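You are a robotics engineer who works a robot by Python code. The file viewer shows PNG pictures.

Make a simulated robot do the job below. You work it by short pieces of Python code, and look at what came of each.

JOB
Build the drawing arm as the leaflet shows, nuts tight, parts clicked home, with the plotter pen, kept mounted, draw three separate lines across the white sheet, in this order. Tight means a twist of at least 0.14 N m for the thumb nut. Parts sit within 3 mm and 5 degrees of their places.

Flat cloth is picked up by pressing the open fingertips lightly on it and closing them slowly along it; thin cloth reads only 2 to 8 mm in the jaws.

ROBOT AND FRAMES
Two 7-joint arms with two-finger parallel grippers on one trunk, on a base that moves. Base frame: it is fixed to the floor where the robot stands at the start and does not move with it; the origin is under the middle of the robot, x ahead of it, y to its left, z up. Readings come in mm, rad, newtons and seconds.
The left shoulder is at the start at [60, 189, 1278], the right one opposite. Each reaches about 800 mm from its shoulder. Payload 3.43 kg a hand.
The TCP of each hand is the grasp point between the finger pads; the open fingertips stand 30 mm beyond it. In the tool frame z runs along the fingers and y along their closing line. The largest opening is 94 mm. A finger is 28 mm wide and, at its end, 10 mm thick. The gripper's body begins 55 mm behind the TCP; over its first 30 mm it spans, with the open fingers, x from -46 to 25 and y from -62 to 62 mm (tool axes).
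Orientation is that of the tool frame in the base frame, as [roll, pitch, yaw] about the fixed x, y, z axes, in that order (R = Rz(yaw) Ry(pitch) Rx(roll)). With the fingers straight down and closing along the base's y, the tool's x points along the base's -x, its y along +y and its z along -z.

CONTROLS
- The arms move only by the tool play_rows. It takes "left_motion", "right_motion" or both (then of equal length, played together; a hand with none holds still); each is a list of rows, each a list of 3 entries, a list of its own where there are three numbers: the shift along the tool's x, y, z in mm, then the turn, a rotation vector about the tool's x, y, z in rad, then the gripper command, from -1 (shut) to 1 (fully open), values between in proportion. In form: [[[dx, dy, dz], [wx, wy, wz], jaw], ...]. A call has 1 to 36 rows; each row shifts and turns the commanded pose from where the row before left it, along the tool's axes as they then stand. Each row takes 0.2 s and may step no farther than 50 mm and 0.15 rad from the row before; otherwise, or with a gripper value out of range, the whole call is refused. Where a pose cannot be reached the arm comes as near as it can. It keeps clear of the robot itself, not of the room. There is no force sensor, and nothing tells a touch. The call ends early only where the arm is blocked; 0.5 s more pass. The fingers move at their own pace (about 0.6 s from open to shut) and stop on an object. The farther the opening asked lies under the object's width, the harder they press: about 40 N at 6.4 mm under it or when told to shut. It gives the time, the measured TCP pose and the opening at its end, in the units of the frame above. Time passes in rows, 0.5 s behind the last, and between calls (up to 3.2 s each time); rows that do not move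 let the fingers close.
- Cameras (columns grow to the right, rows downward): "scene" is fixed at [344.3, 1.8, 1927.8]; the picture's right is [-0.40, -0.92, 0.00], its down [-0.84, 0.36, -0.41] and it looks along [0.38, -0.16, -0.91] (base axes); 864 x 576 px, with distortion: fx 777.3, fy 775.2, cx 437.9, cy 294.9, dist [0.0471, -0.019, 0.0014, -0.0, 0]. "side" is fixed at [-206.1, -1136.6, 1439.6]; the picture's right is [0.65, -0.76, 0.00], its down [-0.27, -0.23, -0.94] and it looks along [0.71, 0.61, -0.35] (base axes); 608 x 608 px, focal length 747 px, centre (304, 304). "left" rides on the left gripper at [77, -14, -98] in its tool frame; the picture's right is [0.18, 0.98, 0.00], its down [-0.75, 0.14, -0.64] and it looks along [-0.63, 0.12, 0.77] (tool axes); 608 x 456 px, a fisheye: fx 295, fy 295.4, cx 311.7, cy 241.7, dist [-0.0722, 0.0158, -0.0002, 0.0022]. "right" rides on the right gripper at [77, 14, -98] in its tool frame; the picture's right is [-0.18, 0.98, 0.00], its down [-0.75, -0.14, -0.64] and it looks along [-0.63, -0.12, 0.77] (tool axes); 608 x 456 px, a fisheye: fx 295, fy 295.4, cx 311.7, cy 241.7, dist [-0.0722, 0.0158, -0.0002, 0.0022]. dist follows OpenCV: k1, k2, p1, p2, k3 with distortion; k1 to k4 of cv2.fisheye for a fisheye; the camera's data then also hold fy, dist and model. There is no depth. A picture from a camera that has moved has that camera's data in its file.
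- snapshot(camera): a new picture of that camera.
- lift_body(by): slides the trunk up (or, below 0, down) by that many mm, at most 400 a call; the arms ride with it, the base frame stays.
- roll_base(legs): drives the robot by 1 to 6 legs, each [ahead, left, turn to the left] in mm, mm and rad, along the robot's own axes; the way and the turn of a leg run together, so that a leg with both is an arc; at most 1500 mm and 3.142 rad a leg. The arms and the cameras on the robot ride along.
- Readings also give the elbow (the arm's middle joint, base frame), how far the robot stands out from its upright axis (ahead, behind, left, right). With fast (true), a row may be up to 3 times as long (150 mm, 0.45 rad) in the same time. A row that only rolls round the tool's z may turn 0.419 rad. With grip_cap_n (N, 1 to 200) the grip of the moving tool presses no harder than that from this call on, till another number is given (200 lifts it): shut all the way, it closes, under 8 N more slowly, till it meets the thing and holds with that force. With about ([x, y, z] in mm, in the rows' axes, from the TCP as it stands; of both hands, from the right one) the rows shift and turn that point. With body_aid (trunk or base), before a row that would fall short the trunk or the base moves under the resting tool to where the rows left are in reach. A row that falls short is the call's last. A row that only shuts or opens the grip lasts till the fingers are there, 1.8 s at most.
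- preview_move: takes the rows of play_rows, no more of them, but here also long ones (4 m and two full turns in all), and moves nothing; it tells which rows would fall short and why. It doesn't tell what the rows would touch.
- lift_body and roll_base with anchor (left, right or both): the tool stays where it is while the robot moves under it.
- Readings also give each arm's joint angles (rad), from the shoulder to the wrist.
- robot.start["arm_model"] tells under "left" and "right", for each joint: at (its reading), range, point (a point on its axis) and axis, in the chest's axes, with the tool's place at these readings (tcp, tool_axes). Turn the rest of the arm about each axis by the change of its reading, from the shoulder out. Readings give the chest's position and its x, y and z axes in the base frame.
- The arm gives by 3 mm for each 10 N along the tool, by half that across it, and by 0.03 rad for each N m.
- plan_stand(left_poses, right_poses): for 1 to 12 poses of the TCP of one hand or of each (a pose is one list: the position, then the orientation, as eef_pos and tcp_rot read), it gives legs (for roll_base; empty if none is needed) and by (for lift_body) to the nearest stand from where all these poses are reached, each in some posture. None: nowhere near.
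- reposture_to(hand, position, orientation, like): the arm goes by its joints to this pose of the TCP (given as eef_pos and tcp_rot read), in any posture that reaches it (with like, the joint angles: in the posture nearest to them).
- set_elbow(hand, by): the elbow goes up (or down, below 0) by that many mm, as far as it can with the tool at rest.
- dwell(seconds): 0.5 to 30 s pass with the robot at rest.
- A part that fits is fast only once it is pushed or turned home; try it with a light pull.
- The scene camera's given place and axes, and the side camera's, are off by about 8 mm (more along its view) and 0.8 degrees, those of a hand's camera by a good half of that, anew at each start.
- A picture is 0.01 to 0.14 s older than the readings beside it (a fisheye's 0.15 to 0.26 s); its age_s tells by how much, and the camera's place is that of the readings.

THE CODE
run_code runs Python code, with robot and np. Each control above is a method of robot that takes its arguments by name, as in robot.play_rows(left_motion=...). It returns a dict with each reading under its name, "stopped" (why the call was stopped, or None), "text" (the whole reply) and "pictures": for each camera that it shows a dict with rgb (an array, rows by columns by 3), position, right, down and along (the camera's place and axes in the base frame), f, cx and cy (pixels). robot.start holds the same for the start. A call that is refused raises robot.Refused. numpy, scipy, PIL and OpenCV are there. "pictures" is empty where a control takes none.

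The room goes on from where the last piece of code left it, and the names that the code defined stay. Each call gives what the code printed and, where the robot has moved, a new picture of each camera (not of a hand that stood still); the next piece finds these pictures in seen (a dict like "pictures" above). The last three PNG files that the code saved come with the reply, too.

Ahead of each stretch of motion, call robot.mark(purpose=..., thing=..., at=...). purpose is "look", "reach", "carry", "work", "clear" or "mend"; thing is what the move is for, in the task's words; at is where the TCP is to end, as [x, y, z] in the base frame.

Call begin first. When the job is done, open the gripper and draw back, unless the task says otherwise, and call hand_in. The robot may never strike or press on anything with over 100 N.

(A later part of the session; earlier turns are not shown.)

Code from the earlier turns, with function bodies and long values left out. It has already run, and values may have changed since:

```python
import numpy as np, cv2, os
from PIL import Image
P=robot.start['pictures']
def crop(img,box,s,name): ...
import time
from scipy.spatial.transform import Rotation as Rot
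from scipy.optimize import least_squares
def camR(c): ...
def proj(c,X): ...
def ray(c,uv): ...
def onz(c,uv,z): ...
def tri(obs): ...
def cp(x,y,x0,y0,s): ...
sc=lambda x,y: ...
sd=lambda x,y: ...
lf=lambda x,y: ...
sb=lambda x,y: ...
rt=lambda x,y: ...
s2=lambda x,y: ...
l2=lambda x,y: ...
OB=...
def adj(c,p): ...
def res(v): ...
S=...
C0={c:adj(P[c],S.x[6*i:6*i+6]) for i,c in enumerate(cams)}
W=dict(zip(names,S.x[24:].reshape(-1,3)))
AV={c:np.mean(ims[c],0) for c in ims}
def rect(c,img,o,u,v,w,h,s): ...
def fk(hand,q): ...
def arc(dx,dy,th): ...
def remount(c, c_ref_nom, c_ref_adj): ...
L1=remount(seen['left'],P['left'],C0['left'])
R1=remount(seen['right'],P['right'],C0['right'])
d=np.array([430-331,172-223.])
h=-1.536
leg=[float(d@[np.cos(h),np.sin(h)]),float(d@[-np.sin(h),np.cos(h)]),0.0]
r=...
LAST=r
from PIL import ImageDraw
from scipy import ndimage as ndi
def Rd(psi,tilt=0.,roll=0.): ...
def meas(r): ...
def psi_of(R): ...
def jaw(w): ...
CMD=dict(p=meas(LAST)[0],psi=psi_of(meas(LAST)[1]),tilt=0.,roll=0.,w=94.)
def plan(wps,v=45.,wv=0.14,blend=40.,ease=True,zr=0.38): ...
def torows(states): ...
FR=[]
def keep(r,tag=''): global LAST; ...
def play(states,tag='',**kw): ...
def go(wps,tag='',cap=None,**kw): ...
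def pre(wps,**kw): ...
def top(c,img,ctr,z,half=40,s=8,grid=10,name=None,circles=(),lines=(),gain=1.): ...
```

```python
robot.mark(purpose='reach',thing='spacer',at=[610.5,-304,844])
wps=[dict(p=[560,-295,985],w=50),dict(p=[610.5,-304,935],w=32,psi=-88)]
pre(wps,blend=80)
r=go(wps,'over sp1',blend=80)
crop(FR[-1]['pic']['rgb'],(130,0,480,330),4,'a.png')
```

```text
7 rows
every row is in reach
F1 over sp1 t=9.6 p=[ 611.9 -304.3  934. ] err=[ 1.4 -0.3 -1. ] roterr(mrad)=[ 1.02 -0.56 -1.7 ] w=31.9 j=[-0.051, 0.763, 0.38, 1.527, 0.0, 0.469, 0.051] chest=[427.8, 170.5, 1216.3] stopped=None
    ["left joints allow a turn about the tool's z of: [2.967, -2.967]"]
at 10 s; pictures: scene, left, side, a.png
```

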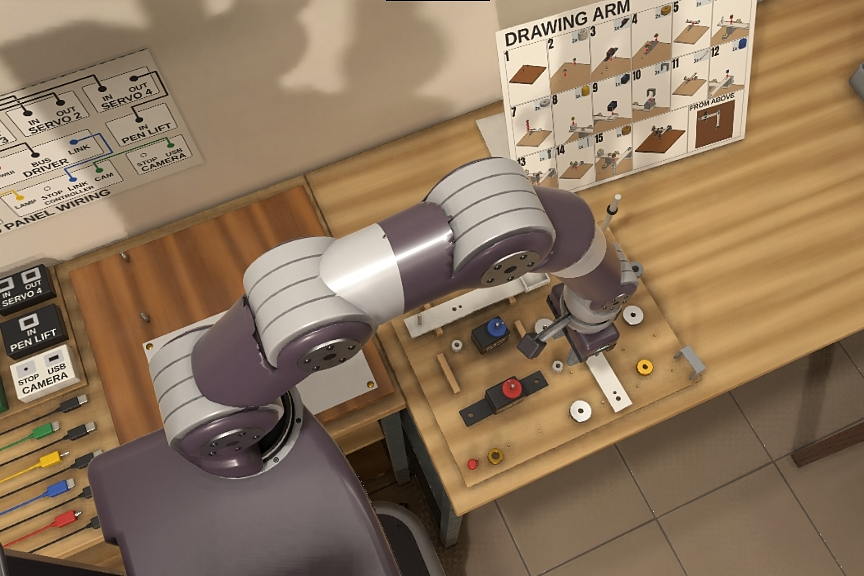

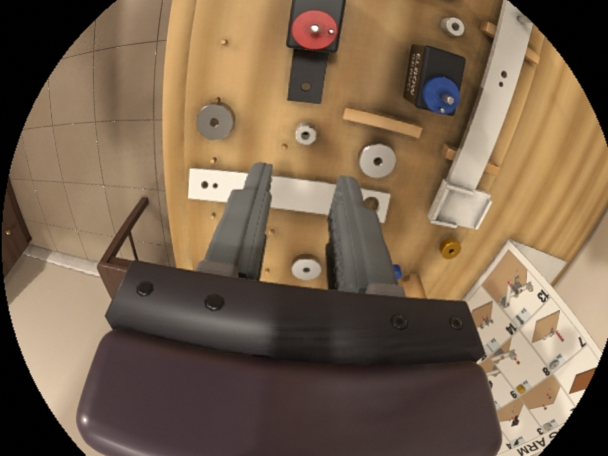

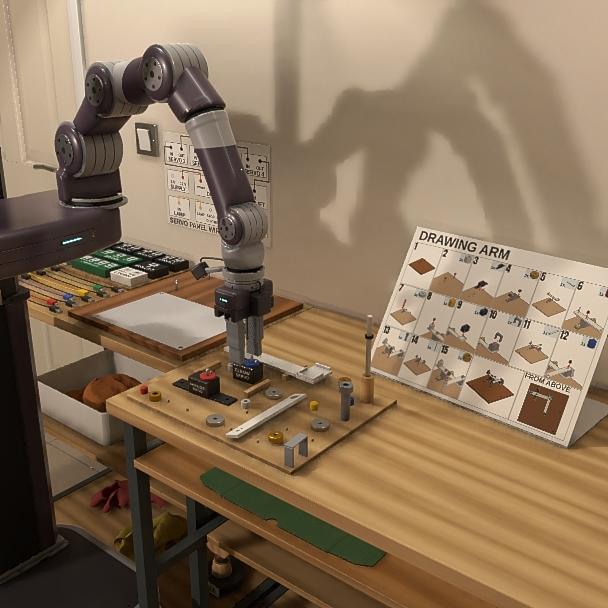

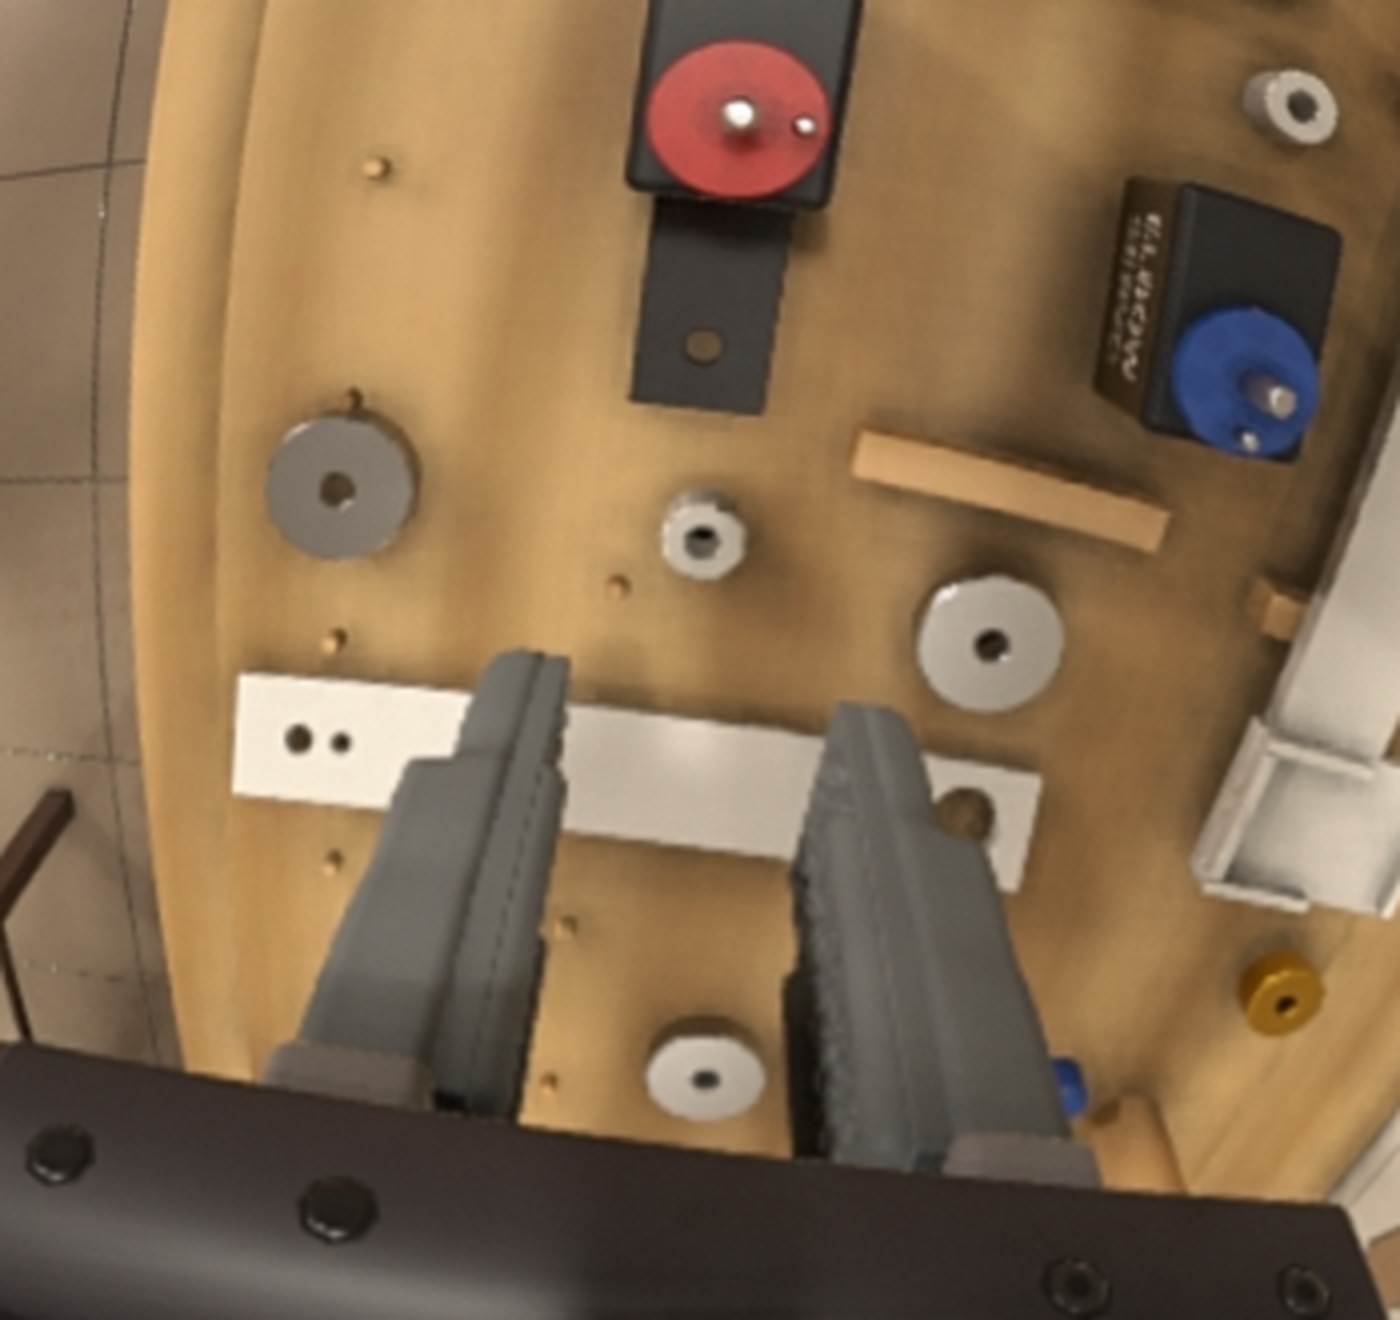

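```python
# nominal mount in tool frame
def mount_nom(f):
    c=f['pic']; return f['R'].T@(np.array(c['position'])-f['p']), f['R'].T@camR(c)
for f in FR: print(mount_nom(f)[0],Rot.from_matrix(mount_nom(f)[1]).as_rotvec()*1000)
MP0=np.mean([mount_nom(f)[0] for f in FR],0); MR0=Rot.from_matrix([mount_nom(f)[1] for f in FR]).mean().as_matrix()
MNT=np.zeros(6)
def toolpose(f,dp=None):
    c=f['pic']; R=camR(c)@MR0.T; p=np.array(c['position'])-R@MP0
    dp=f.get('dp',np.zeros(6)) if dp is None else dp
    return p+dp[:3],Rot.from_rotvec(dp[3:]).as_matrix()@R
def tcam(m=None):
    m=MNT if m is None else m
    c={k:P['left'][k] for k in ('f','fy','cx','cy','dist','model')}; c['position']=MP0+m[:3]
    c['right'],c['down'],c['along']=(Rot.from_rotvec(m[3:]).as_matrix()@MR0).T; return c
def cam(f,m=None,dp=None):
    if isinstance(f,(int,np.integer)): f=FR[f]
    p,R=toolpose(f,dp); c=tcam(m); c['position']=p+R@c['position']; c['right'],c['down'],c['along']=(R@camR(c)).T; return c
def img(i): return FR[i]['pic']['rgb']
def edges(im,uv,nrm,k=2.5,sig=0.6):
    ts=np.arange(-k,k+.01,.125); pts=uv[:,None,:]+ts[None,:,None]*nrm[:,None,:]
    g=np.stack([ndi.map_coordinates(im[...,ch].astype(float),[pts[...,1],pts[...,0]],order=3,mode='nearest') for ch in range(3)],-1)
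    g=ndi.gaussian_filter1d(g,sig/.125,axis=1,order=1,mode='nearest'); m=np.linalg.norm(g,axis=2)/.125
    j=np.argmax(m,1); ok=(j>0)&(j<len(ts)-1)
    return uv+ts[j][:,None]*nrm,m[np.arange(len(j)),j]*ok
def fitcircle(c,im,X,r,k=2.5,fixr=False,arc=(0,360),mask=None,it=3,n=60,minG=4):
    X=np.array(X,float); A=np.radians(np.linspace(arc[0],arc[1],n,endpoint=False)); D=np.c_[np.cos(A),np.sin(A),0*A]
    u0=proj(c,X)[0]; x0,y0=max(int(u0[0])-70,0),max(int(u0[1])-70,0); sub=im[y0:y0+140,x0:x0+140]; off=np.array([x0,y0])
    for i in range(it):
        uv=proj(c,X+r*D); T=np.c_[-np.sin(A),np.cos(A),0*A]; t=proj(c,X+r*D+.1*T)-uv; t/=np.linalg.norm(t,axis=1)[:,None]; nr=np.c_[t[:,1],-t[:,0]]
        e,g=edges(sub,uv-off,nr,k if i==0 else min(k,1.5)); e+=off
        ok=g>minG
        if mask is not None: ok&=mask(e)
        wgt=np.sqrt(np.minimum(g[ok],np.median(g[ok]))/np.median(g[ok]))
        f=lambda v:np.sum((proj(c,np.r_[v[:2],X[2]]+(r if fixr else v[2])*D[ok])-e[ok])*nr[ok],1)*wgt
        s=least_squares(f,[X[0],X[1],r],loss='cauchy',f_scale=.3); X[:2]=s.x[:2]
        if not fixr: r=s.x[2]
    return X,r,np.median(np.abs(s.fun)),ok.mean()
RAD={'w1':15.5,'w2':15.5,'w3':15.5,'sp1':8,'sp2':8,'collar':10.5,'nutB':12,'nutA':12,'sh h1':3.5,'sh h2':3.5,'fa big':9,'fa hole':3.3,'fa pin':2.3,'ua hole':3.3,'ua pin':2.3,'ycap':7,'rcap':7,'bcap':7}
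HO={}  # (frame,name)->pixel
def obs(i,n,uv=None,r=None,z=None,pr=True,**kw):
    c=cam(i); z=W[n][2] if z is None else z
    X=np.r_[W[n][:2],z] if uv is None else onz(c,uv,z)
    X,rr,e,ok=fitcircle(c,img(i),X,RAD[n] if r is None else r,**kw); HO[i,n]=proj(c,X)[0]
    if n not in W: W[n]=X
    if pr: print(i,n,X,'r %.2f e %.2f ok %.2f'%(rr,e,ok),HO[i,n])
    return X
c1=lambda x,y:cp(x,y,130,0,4)
for n,uv in dict(w1=(339,486),w2=(990,643),w3=(705,1078),sp1=(703,539),sp2=(1299,107),nutB=(1283,1000)).items(): obs(1,n,c1(*uv))
for n,uv in {'sh h1':(702,347),'fa hole':(298,739),'fa pin':(341,742)}.items(): obs(1,n,c1(*uv))
obs(1,'ua hole',(504,74)); obs(1,'ua pin',(502,82))
for n,uv in {'w1':(410.5,171),'w2':(489.5,203),'sp1':(460.5,187),'sp2':(541,128),'collar':(441.5,57),'fa big':(480.5,229),'sh h1':(466,157),'sh h2':(490,75)}.items(): obs(0,n,uv)
crop(img(0),(360,0,608,320),5,'a.png')
```

```text
[ 75.04 -14.69 -96.43] [-579.11 -481.84 1325.31]
[ 77.22 -14.49 -97.13] [-581.48 -482.52 1324.91]
1 w1 [ 534.18 -300.99  818.98] r 15.25 e 0.22 ok 1.00 [213.49 122.04]
1 w2 [ 666.5  -308.03  818.99] r 14.99 e 0.12 ok 1.00 [377.46 160.82]
1 w3 [ 635.75 -438.74  819.  ] r 15.11 e 0.12 ok 1.00 [305.88 269.45]
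1 sp1 [ 605.94 -299.28  822.02] r 7.66 e 0.14 ok 1.00 [305.2  134.92]
1 sp2 [ 690.3  -177.6   821.99] r 7.58 e 0.11 ok 1.00 [455.02  26.14]
1 nutB [ 777.09 -377.82  823.39] r 11.73 e 0.13 ok 1.00 [451.06 250.35]
1 sh h1 [ 598.17 -262.78  814.08] r 2.99 e 0.12 ok 1.00 [305.49  85.91]
1 fa hole [ 529.86 -357.69  820.42] r 3.27 e 0.13 ok 1.00 [204.16 184.29]
1 fa pin [ 539.61 -357.06  820.49] r 2.15 e 0.13 ok 1.00 [214.71 185.25]
1 ua hole [ 741.54 -194.9   827.57] r 3.09 e 0.01 ok 1.00 [503.61  74.  ]
1 ua pin [ 741.51 -204.5   828.1 ] r 2.13 e 0.04 ok 1.00 [500.57  83.91]
0 w1 [ 525.61 -299.77  818.98] r 15.01 e 0.11 ok 1.00 [410.51 171.43]
0 w2 [ 657.4  -306.56  818.99] r 14.90 e 0.12 ok 1.00 [489.95 202.99]
0 sp1 [ 596.57 -297.98  822.02] r 7.67 e 0.12 ok 1.00 [460.66 186.95]
0 sp2 [ 681.01 -175.85  821.99] r 7.57 e 0.12 ok 1.00 [541.31 127.56]
0 collar [ 512.73 -162.04  822.37] r 10.13 e 0.21 ok 1.00 [441.89  56.72]
0 fa big [ 664.9  -348.05  820.47] r 8.08 e 0.39 ok 1.00 [480.37 228.61]
0 sh h1 [ 589.85 -262.    814.08] r 3.42 e 0.10 ok 1.00 [465.49 157.45]
0 sh h2 [ 580.67 -154.16  814.01] r 3.18 e 0.24 ok 0.83 [490.44  75.87]
at 10 s; pictures: a.png
```

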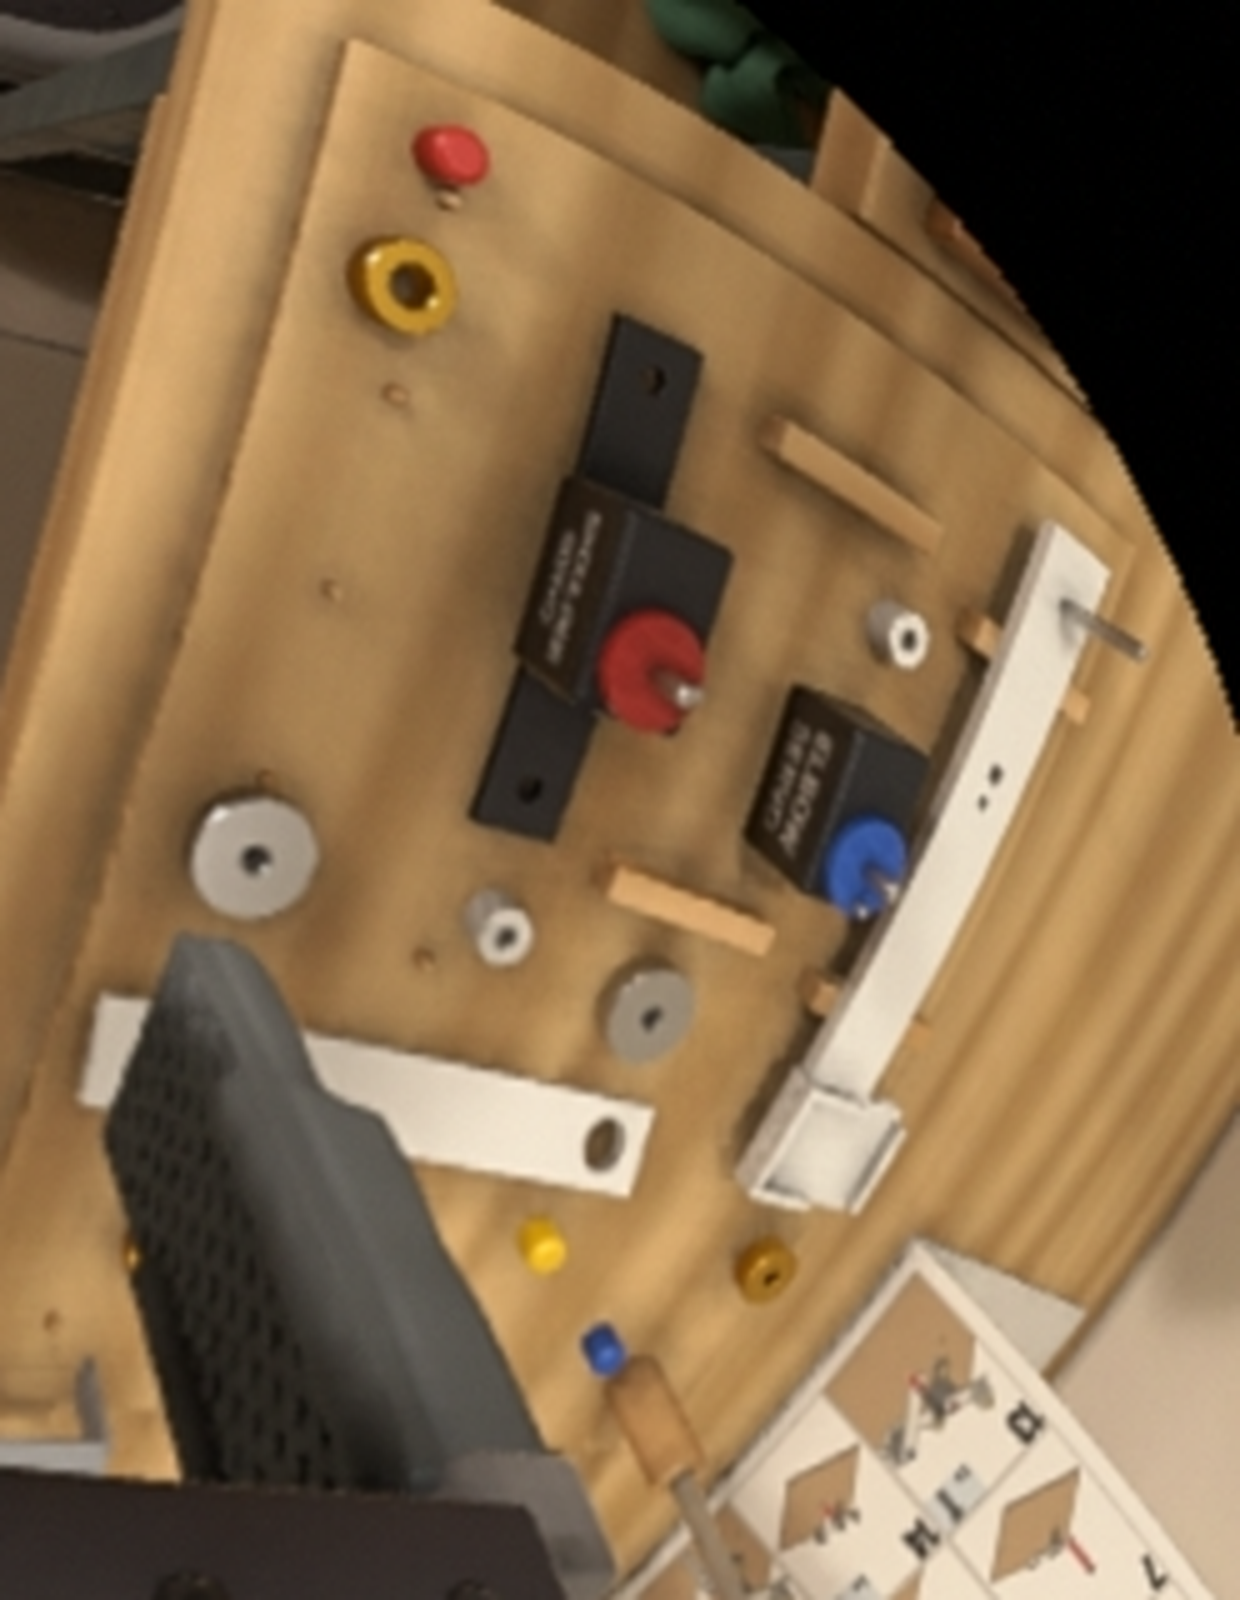

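```python
print(FR[1]['pics'].keys() if FR[1]['pics'] else None)
def pr(c): print(np.array(c['position']),Rot.from_matrix(camR(c)).as_rotvec()*1000,c['age_s'])
pr(FR[1]['pic']); pr(seen['left'])
for i in range(3):
    s=robot.snapshot(camera='left'); pr(s['pictures']['left']); print(np.abs(s['pictures']['left']['rgb'].astype(float)-img(1)).mean())
print(s['text'], s['taken'])
p,R=meas(robot.start); print(R.T@(P['left']['position']-p),Rot.from_matrix(R.T@camR(P['left'])).as_rotvec()*1000)
for k in ('left',):
    print(FR[1]['pic']['position'],FR[1]['pic']['right'])
```

```text
None
[ 594.8 -227.7 1031.2] [2431.79  266.41   98.03] 0.206
[ 594.8 -227.7 1031.2] [2431.79  266.41   98.03] 0.206
[ 594.8 -227.7 1031.2] [2431.79  266.41   98.03] 0.206
8.24227286280394
[ 594.8 -227.7 1031.2] [2431.79  266.41   98.03] 0.206
0.8173344202062173
[ 594.8 -227.7 1031.2] [2431.79  266.41   98.03] 0.206
1.0515891909048938
taken 
[ 76.21 -14.01 -98.28] [-581.94 -481.82 1325.27]
[ 594.8 -227.7 1031.2] [0.98 0.22 0.  ]
at 10 s; pictures: none, as the robot has not moved
```

```python
MP0=np.array([76.8,-14.1,-98.]); MR0=Rot.from_rotvec([-.5815,-.4821,1.3252]).as_matrix()
FO=[(cp(983,143,90,140,8),1,-1,94),(cp(975,515,90,140,8),-1,-1,94),(cp(290,213,360,160,8),1,1,94),(cp(168,540,360,160,8),-1,1,94),(c1(569,657),1,-1,32),(c1(840,703),1,1,32)]
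FIX={k:dict(v) for k,v in OB.items()}   # fixed cameras and start pictures of the hands
FIX['rcap']['scene']=(472.3,464.3)
CF={'scene':S.x[0:6].copy(),'side':S.x[6:12].copy(),'right':S.x[18:24].copy()}
F_start=dict(pic=P['left']); GROUPS=[['w1','w2','w3'],['pin1','pin2','pin3','pin4'],['bc1','bc2','bc3','bc4','studN b','studF b'],['sp1','sp2'],['sh h1','sh h2'],['fa big','fa hole','fa pin'],['nutA','nutB'],['ua hole','ua pin','post b']]
VERT=[('studN top','studN b'),('studF top','studF b'),('post','post b')]
FP=np.array([13.,0.]); OFF0=np.zeros(6)
from scipy.sparse import lil_matrix
def BA(sp=0.25,sr=0.0007,pr=True,spx=0.2):
    global MNT,FP,OFF0
    nm=sorted({n for _,n in HO}|set(FIX)); fs=sorted({i for i,_ in HO}); ix={n:k for k,n in enumerate(nm)}
    byf={i:[n for (j,n) in HO if j==i] for i in fs}; fc=['scene','side','right']
    byc={c:[n for n in FIX if c in FIX[n]] for c in fc+['left']}
    nb=6+2+18+6; nf=6*len(fs)
    def un(v): return v[:6],v[6:8],v[8:26].reshape(3,6),v[26:32],v[nb:nb+nf].reshape(-1,6),v[nb+nf:].reshape(-1,3)
    def res(v,parts=False):
        m,fp,cf,o0,dp,X=un(v); r=[]
        for k,i in enumerate(fs):
            r.append((proj(cam(i,m,dp[k]),X[[ix[n] for n in byf[i]]])-np.array([HO[i,n] for n in byf[i]])).ravel()/spx)
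        if parts: return r
        def sh(c): # start pictures were taken before the drive: allow a shift of the frame
            return adj(c,o0)
        for c in fc+['left']:
            cc=cam(F_start,m,o0) if c=='left' else adj(P[c],cf[fc.index(c)])
            r.append((proj(cc,X[[ix[n] for n in byc[c]]])-np.array([FIX[n][c] for n in byc[c]])).ravel()/0.35)
        tc=tcam(m)
        r.append((proj(tc,[[sx*fp[0],sy*(w/2+fp[1]),30] for _,sx,sy,w in FO])-np.array([u for u,*_ in FO])).ravel()/0.5)
        r+=[m[:3]/3,m[3:]/0.006,[(fp[0]-13)/1.5,fp[1]/0.7],(cf[:,:3]/6).ravel(),(cf[:,3:]/.01).ravel(),o0[:3]/3,o0[3:]/.003,(dp[:,:3]/sp).ravel(),(dp[:,3:]/sr).ravel()]
        for g in GROUPS:
            z=np.array([X[ix[n],2] for n in g if n in ix]); r.append((z-z.mean())/0.15)
        for a,b in VERT: r.append((X[ix[a]]-X[ix[b]])[:2]/0.1)
        r.append((X-np.array([W[n] for n in nm])).ravel()/200)
        return np.concatenate(r)
    v0=np.r_[MNT,FP,np.ravel([CF[c] for c in fc]),OFF0,np.ravel([FR[i].get('dp',np.zeros(6)) for i in fs]),np.ravel([W[n] for n in nm])]
    s6=[1,1,1,.003,.003,.003]
    s=least_squares(res,v0,loss='soft_l1',x_scale=np.r_[s6,1,1,s6*4,s6*len(fs),np.ones(3*len(nm))],max_nfev=25)
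    MNT,FP,cf,OFF0,dp,X=un(s.x)
    for k,c in enumerate(fc): CF[c]=cf[k]; C0[c]=adj(P[c],cf[k])
    for k,i in enumerate(fs): FR[i]['dp']=dp[k]
    for n in nm: W[n]=X[ix[n]]
    if pr:
        print('cost',s.cost,'mount',MNT[:3],MNT[3:]*1000,'finger',FP,'off0',OFF0[:3],OFF0[3:]*1000)
        for k,(i,r_) in enumerate(zip(fs,res(s.x,True))):
            bad=[(n,np.round(e*spx,1).tolist()) for n,e in zip(byf[i],r_.reshape(-1,2)) if np.linalg.norm(e)*spx>.6]
            print(' F',i,dp[k][:3],dp[k][3:]*1000,'rms %.2f'%(np.sqrt(np.mean(r_**2))*spx),bad)
        print('fingers',(proj(tcam(),[[sx*FP[0],sy*(w/2+FP[1]),30] for _,sx,sy,w in FO])-np.array([u for u,*_ in FO])).ravel())
del HO[0,'fa big']
t0=time.time(); BA(); print(time.time()-t0)
for n in ['sp1','sp2','w1','sh h1','studN top','studN b','studF top']: print(n,W[n])
print(toolpose(FR[1])[0],CMD['p'])
```

```text
cost 54.3701339986435 mount [ 0.3   3.65 -3.47] [-9.84  0.82 -0.26] finger [13.93  0.98] off0 [-1.77  0.94 -0.32] [-1.96  1.24 -0.53]
 F 0 [0.2  0.02 0.23] [-0.16 -0.62  0.07] rms 0.17 []
 F 1 [-0.17 -0.03 -0.21] [0.11 0.41 0.02] rms 0.05 []
fingers [-0.4   0.06  0.14 -0.69  0.26  0.04 -0.41  0.36  0.25  0.46 -0.02 -0.43]
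5.364957571029663
sp1 [ 611.94 -301.47  816.94]
sp2 [ 700.09 -174.69  816.96]
w1 [ 537.62 -302.85  814.11]
sh h1 [ 603.92 -263.44  809.58]
studN top [919.24 247.43 837.5 ]
studN b [919.24 247.44 811.23]
studF top [1031.37  251.46  837.14]
[ 611.31 -303.95  932.94] [ 610.5 -304.   935. ]
at 10 s; pictures: none, as the robot has not moved
```

```python
CMD['p']=toolpose(FR[1])[0].copy()
def keep(r,tag=''):
    global LAST
    LAST=r
    pic=robot.snapshot(camera='left')['pictures']['left']
    p,R=meas(r); f=dict(pic=pic,p=p,R=R,w=r['left_width'],tag=tag,cmd=dict(CMD),r={k:v for k,v in r.items() if k!='pictures'}); FR.append(f)
    q,Q=toolpose(f); e=Rot.from_matrix(Q@CMD['R'].T).as_rotvec()
    print(f"F{len(FR)-1} {tag} t={r['t']} cmd={CMD['p']} psi={CMD['psi']:.1f} camerr={q-CMD['p']} readerr={p-CMD['p']} roterr(mrad)={e*1000} readrot={Rot.from_matrix(R@CMD['R'].T).as_rotvec()*1000} w={r['left_width']} j={r['left_joint angles']} chestz={r['chest position'][2]} stopped={r['stopped']}")
    extra=[l for l in r['text'].split('\n') if not l.startswith(('t:','left_','right_','trunk travel','robot x','stands out','chest ','left joints allow'))]
    if extra: print('   ',extra)
    return r
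r=go([dict(p=[612,-301.5,862])],'above sp1')
crop(img(-1),(130,0,480,330),4,'a.png')
```

```text
F2 above sp1 t=10.9 cmd=[ 612.  -301.5  862. ] psi=-88.0 camerr=[-0.01 -0.24  1.51] readerr=[ 0.5 -0.4  1.3] roterr(mrad)=[ 2.34  0.54 -0.33] readrot=[ 1.02 -0.56 -0.7 ] w=31.9 j=[-0.047, 0.939, 0.419, 1.422, 0.0, 0.363, 0.049] chestz=1216.3 stopped=None
at 11 s; pictures: scene, left, side, a.png
```

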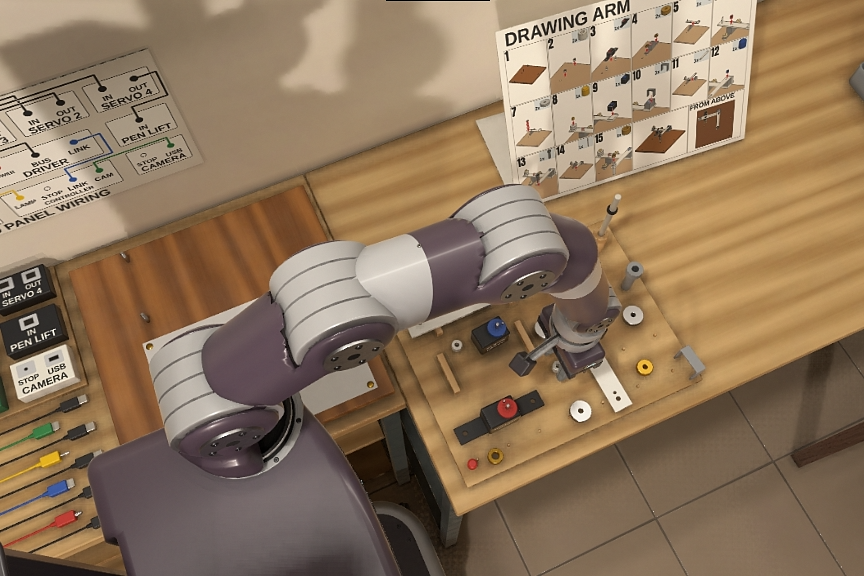

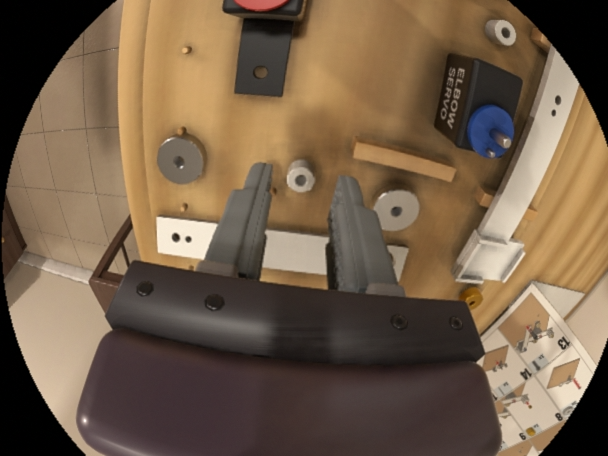

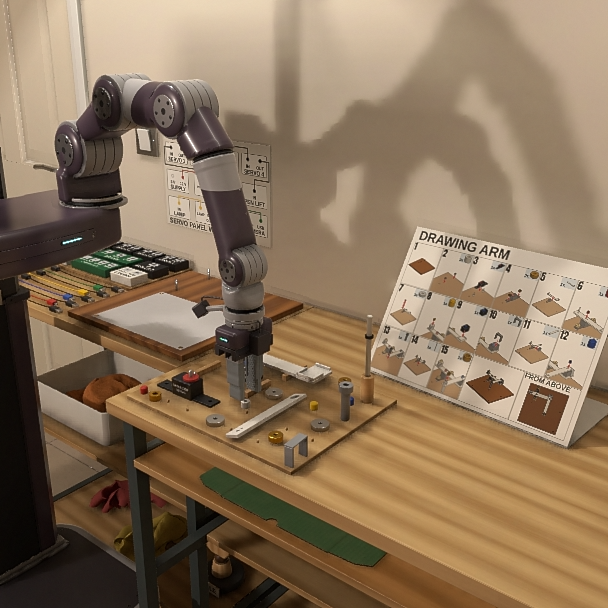

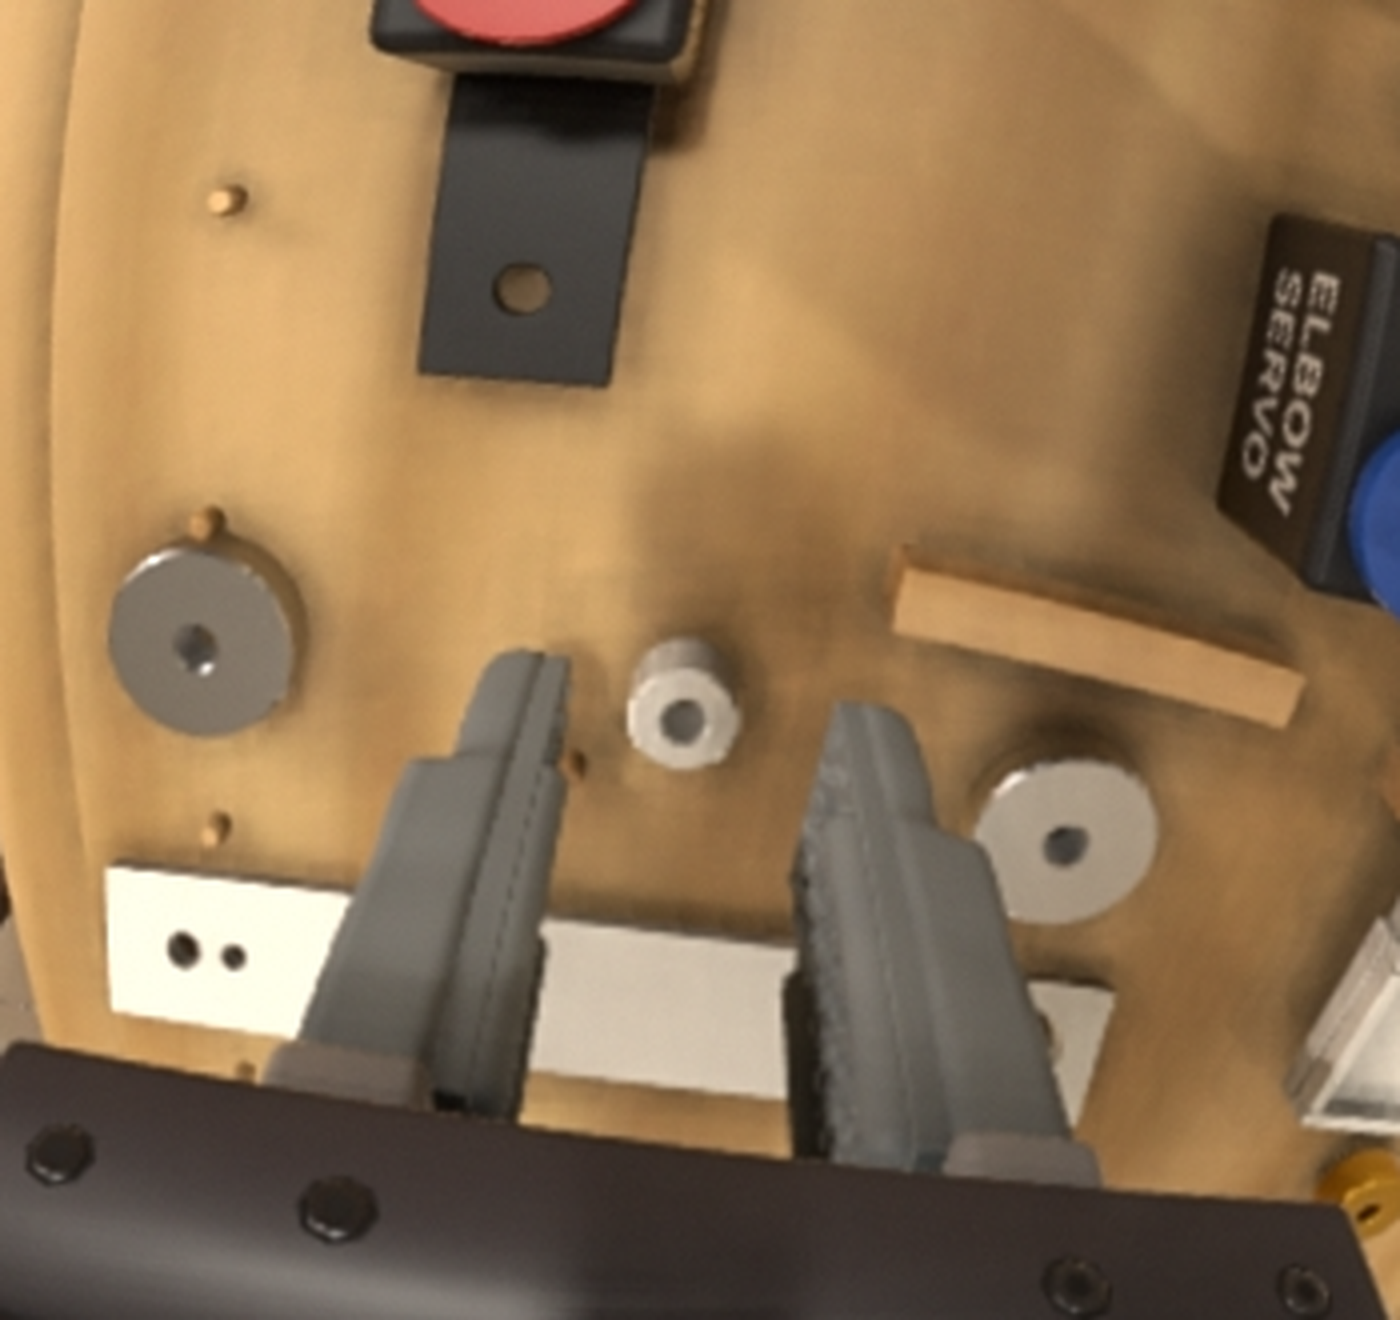

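```python
RAD.update(w1=15.4,w2=15.4,w3=15.4,sp1=7.9,sp2=7.9)
for n in ['w1','w2','sp1','sp2','fa hole','fa pin','ua hole','ua pin']: obs(2,n)
Xh=fitcircle(cam(2),img(2),onz(cam(2),c1(522,288),W['sh h1'][2]),3.3); print(Xh,W['sh h1'])
BA()
for n in ['sp1','sp2','w1','sh h1','studN top','studN b','studF top']: print(n,W[n])
print(toolpose(FR[2])[0],CMD['p'])
a=top(C0['scene'],seen['scene']['rgb'],(655,-310),815,half=(170,215),s=3,grid=20,name='a.png')
```

```text
2 w1 [ 536.72 -303.78  814.11] r 16.00 e 0.14 ok 1.00 [178.69 160.98]
2 w2 [ 675.1 -312.1  814.1] r 15.82 e 0.16 ok 0.92 [395.95 210.95]
2 sp1 [ 611.1  -302.67  816.94] r 8.01 e 0.14 ok 1.00 [300.14 179.47]
2 sp2 [ 699.92 -174.79  816.96] r 8.04 e 0.12 ok 1.00 [505.25  32.29]
2 fa hole [ 532.02 -363.42  815.5 ] r 3.46 e 0.32 ok 1.00 [175.31 237.1 ]
2 fa pin [ 542.15 -362.81  815.55] r 2.44 e 0.24 ok 1.00 [187.95 238.76]
2 ua hole [ 753.76 -192.98  823.42] r 3.29 e 0.00 ok 1.00 [557.61  99.81]
2 ua pin [ 754.2  -202.97  823.44] r 2.30 e 0.02 ok 1.00 [553.3  112.54]
(array([ 578.17, -246.05,  809.58]), np.float64(3.2075136831090085), np.float64(0.16938707775742812), np.float64(1.0)) [ 603.92 -263.44  809.58]
cost 61.51789219750517 mount [ 0.39  3.81 -3.4 ] [-9.26  0.08  0.69] finger [13.94  0.98] off0 [-1.46  0.33 -0.67] [-2.11  1.84 -0.25]
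 F 0 [ 0.27 -0.02  0.31] [-0.24 -0.94 -0.  ] rms 0.18 []
 F 1 [-0.75 -0.23  0.04] [-0.12  0.44  0.35] rms 0.10 []
 F 2 [ 0.07  0.26 -0.5 ] [ 0.28  0.07 -0.3 ] rms 0.09 []
fingers [-0.42  0.11  0.18 -0.64  0.29 -0.02 -0.36  0.34  0.23  0.48 -0.03 -0.45]
sp1 [ 611.1  -301.54  818.04]
sp2 [ 699.01 -175.25  818.03]
w1 [ 537.28 -302.77  815.06]
sh h1 [ 603.29 -263.61  810.58]
studN top [917.63 245.41 838.36]
studN b [917.63 245.42 812.17]
studF top [1029.35  249.35  837.99]
[ 612.07 -301.48  863.01] [ 612.  -301.5  862. ]
at 11 s; pictures: a.png
```

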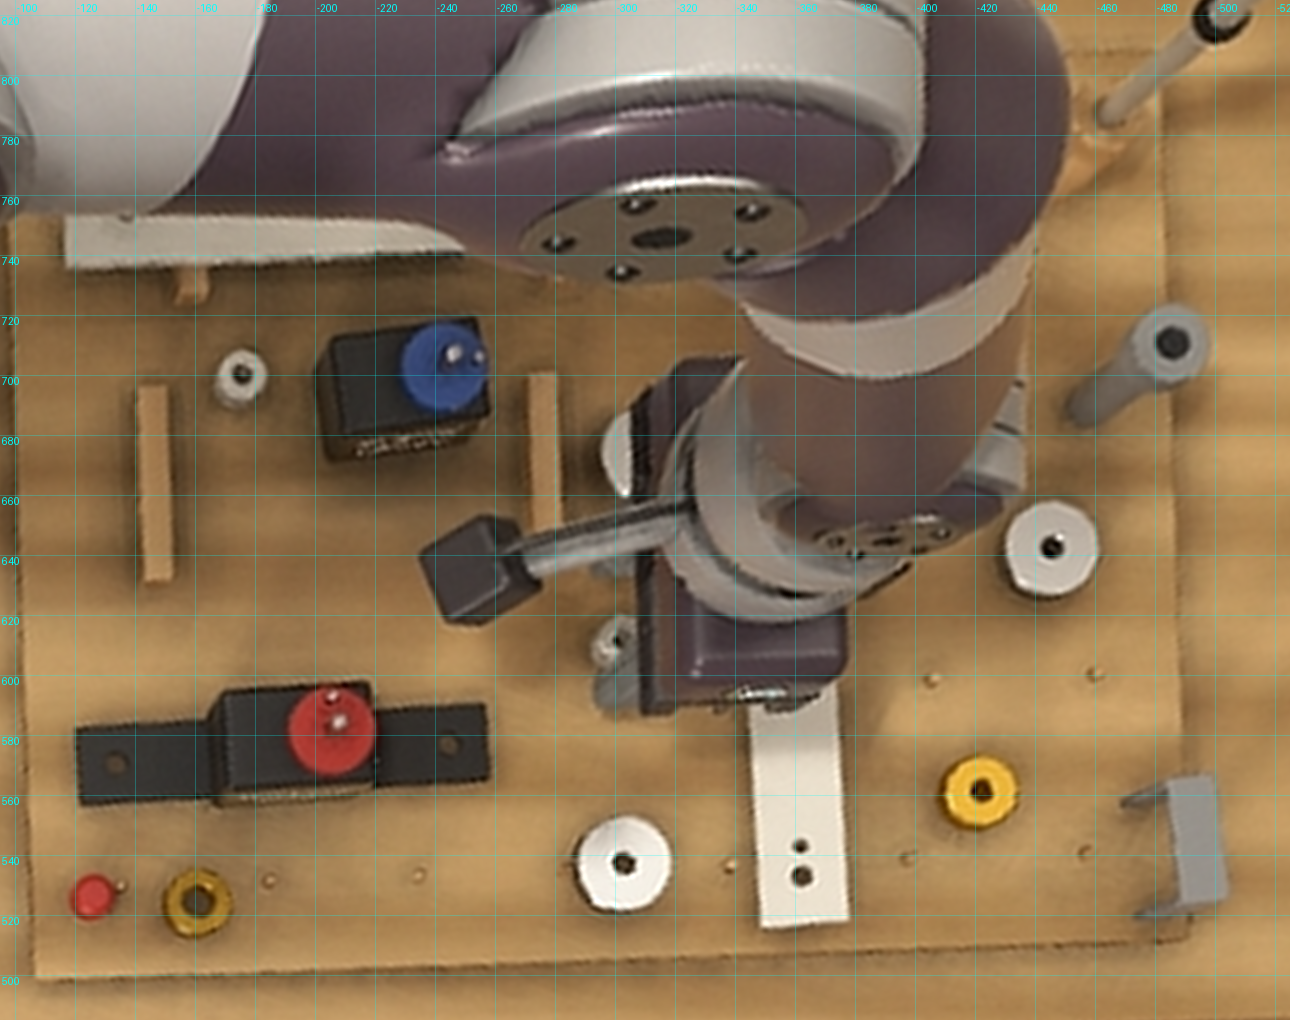

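```python
def st(**k):
    s=dict(CMD); s.update(k); return np.r_[s['p'],s['psi'],s['tilt'],s['roll'],s['w']]
def closing(states,w=0.):
    s=np.array(states[-1]).copy(); s[6]=w; return np.vstack([states,s])
def hold(states,n=1): return np.vstack([states]+[states[-1]]*n)
s=plan([dict(p=[611.1,-301.3,839.3],w=26)],v=15)
r=play(closing(hold(s)),'grip sp1',grip_cap_n=18)
crop(img(-1),(220,110,400,290),7,'a.png')
```

```text
F3 grip sp1 t=13.1 cmd=[ 611.1 -301.3  839.3] psi=-88.0 camerr=[ 0.1  -1.13  1.78] readerr=[ 0.1 -0.3  2.2] roterr(mrad)=[ 2.35  2.72 -0.04] readrot=[ 0.95  1.63 -1.7 ] w=14.9 j=[-0.049, 1.004, 0.421, 1.374, 0.005, 0.342, 0.045] chestz=1216.3 stopped=None
at 13 s; pictures: scene, left, side, a.png
```

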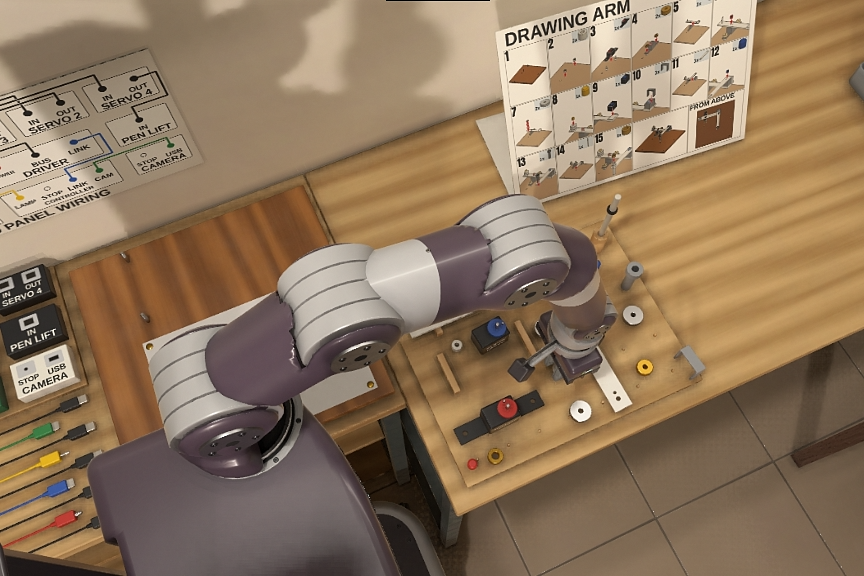

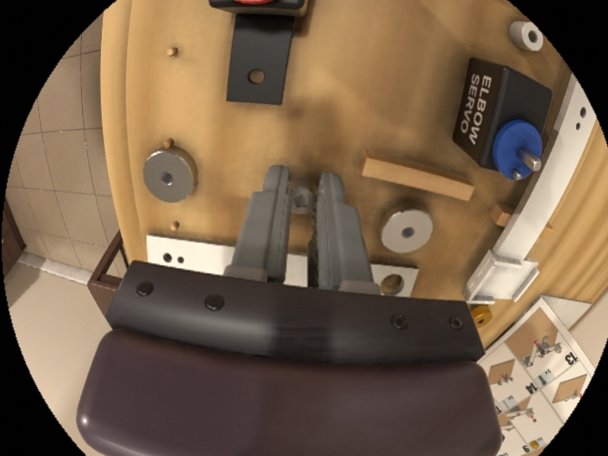

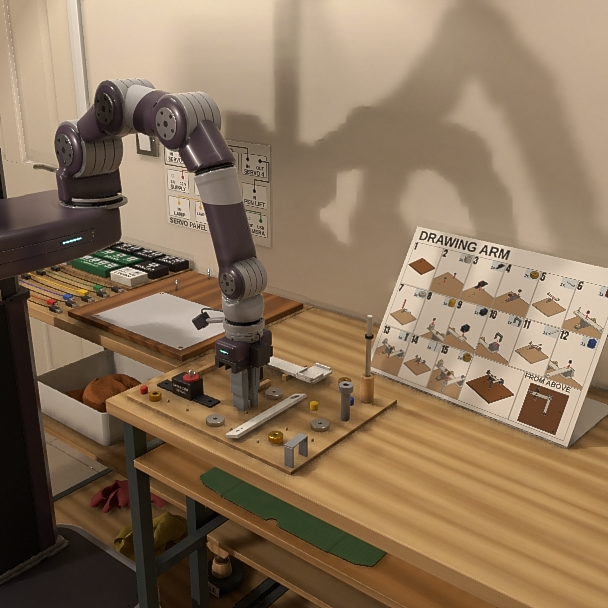

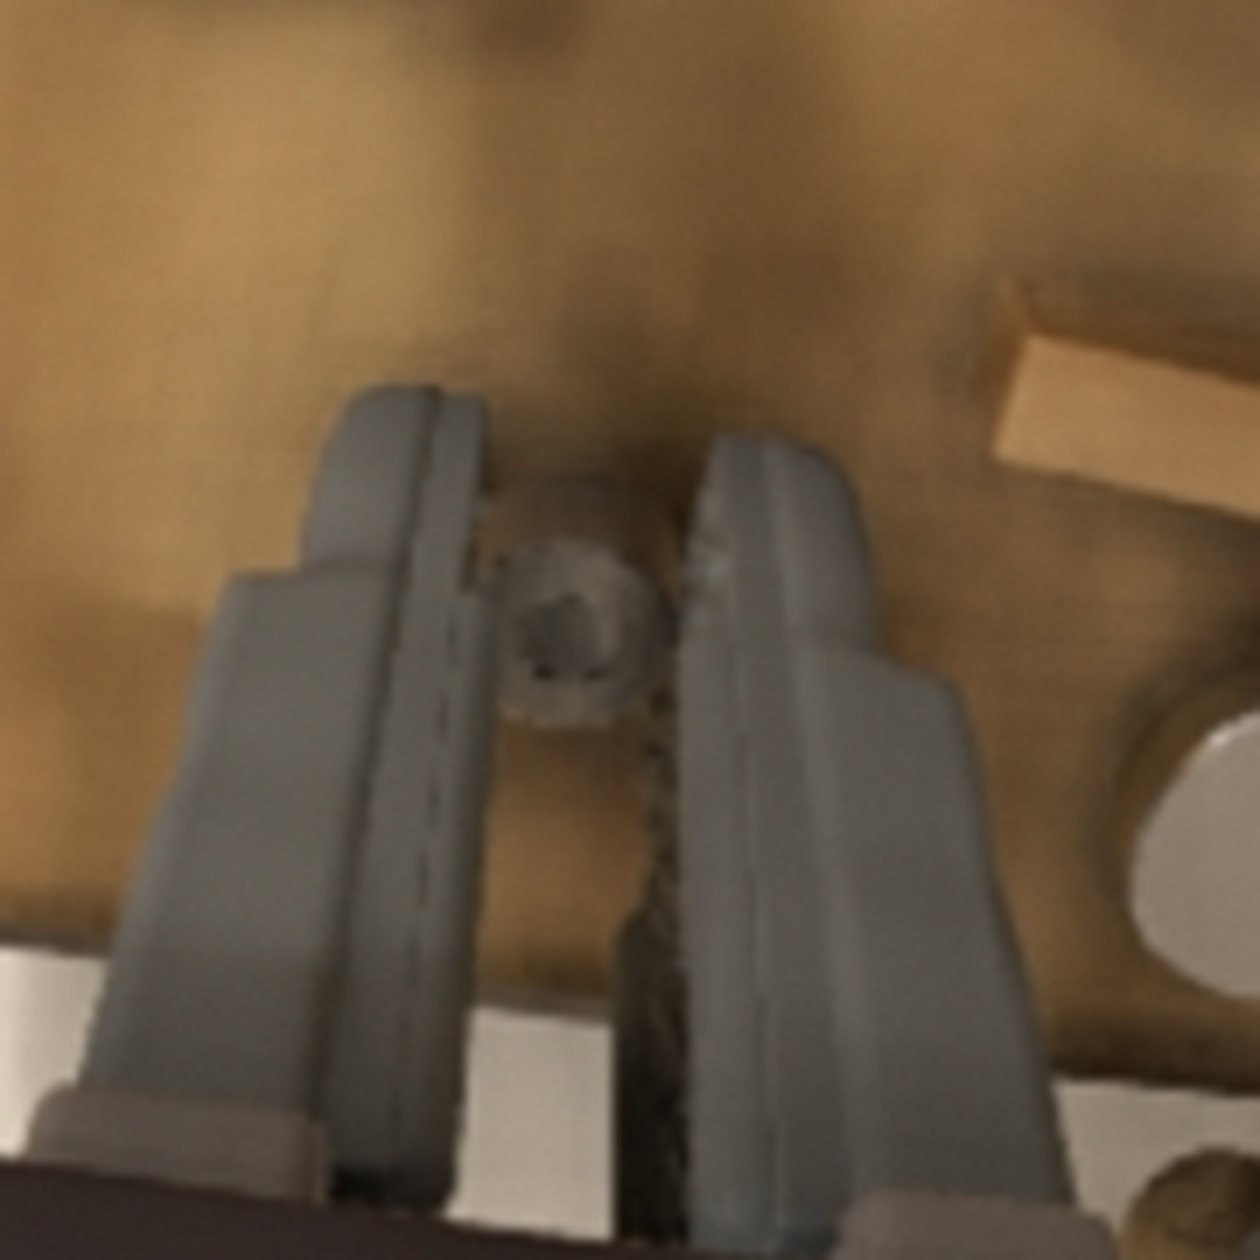

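```python
for n in ['w1','w2','sp2','fa hole','fa pin','ua hole','ua pin','fa big']: obs(3,n)
Xs=fitcircle(cam(3),img(3),onz(cam(3),cp(575,635,220,110,7),W['sp1'][2]),7.9,fixr=True,minG=2); print(Xs)
def intool(i,X): p,R=toolpose(FR[i]); return R.T@(np.array(X)-p)
print(intool(3,Xs[0]))
robot.mark(purpose='carry',thing='spacer',at=[1029,249,848])
wps=[dict(z=925),dict(p=[840,-70,935],psi=-45,b=200),dict(p=[965,205,915],psi=2)]
pre(wps)
r=go(wps,'near studs')
crop(img(-1),(130,0,480,330),4,'a.png')
```

```text
3 w1 [ 537.95 -302.91  815.06] r 15.81 e 0.13 ok 1.00 [166.55 177.31]
3 w2 [ 674.81 -311.15  815.12] r 15.73 e 0.13 ok 1.00 [407.34 231.92]
3 sp2 [ 699.99 -175.09  818.03] r 8.03 e 0.12 ok 1.00 [532.33  36.07]
3 fa hole [ 533.49 -361.67  816.66] r 3.51 e 0.37 ok 1.00 [166.98 257.6 ]
3 fa pin [ 543.35 -360.95  816.72] r 2.50 e 0.28 ok 1.00 [180.25 259.54]
3 ua hole [ 753.57 -193.27  824.32] r 3.30 e 0.11 ok 1.00 [582.7  112.08]
3 ua pin [ 753.85 -203.25  824.36] r 2.28 e 0.01 ok 1.00 [577.58 125.87]
3 fa big [ 682.4  -354.11  816.69] r 9.12 e 0.52 ok 0.98 [391.32 285.  ]
(array([ 610.99, -302.61,  818.04]), 7.9, np.float64(0.2590730031794902), np.float64(0.9833333333333333))
[-0.23 -0.15 23.04]
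17 rows
every row is in reach
F4 near studs t=17.6 cmd=[965. 205. 915.] psi=2.0 camerr=[ 1.23 -0.28  1.36] readerr=[ 3.  -0.3  1.9] roterr(mrad)=[-4.22  3.6   4.74] readrot=[-3.66  1.87  3.69] w=14.9 j=[1.782, 0.637, 0.529, 1.712, 0.012, 0.265, -0.218] chestz=1216.8 stopped=None
at 18 s; pictures: scene, left, side, a.png
```

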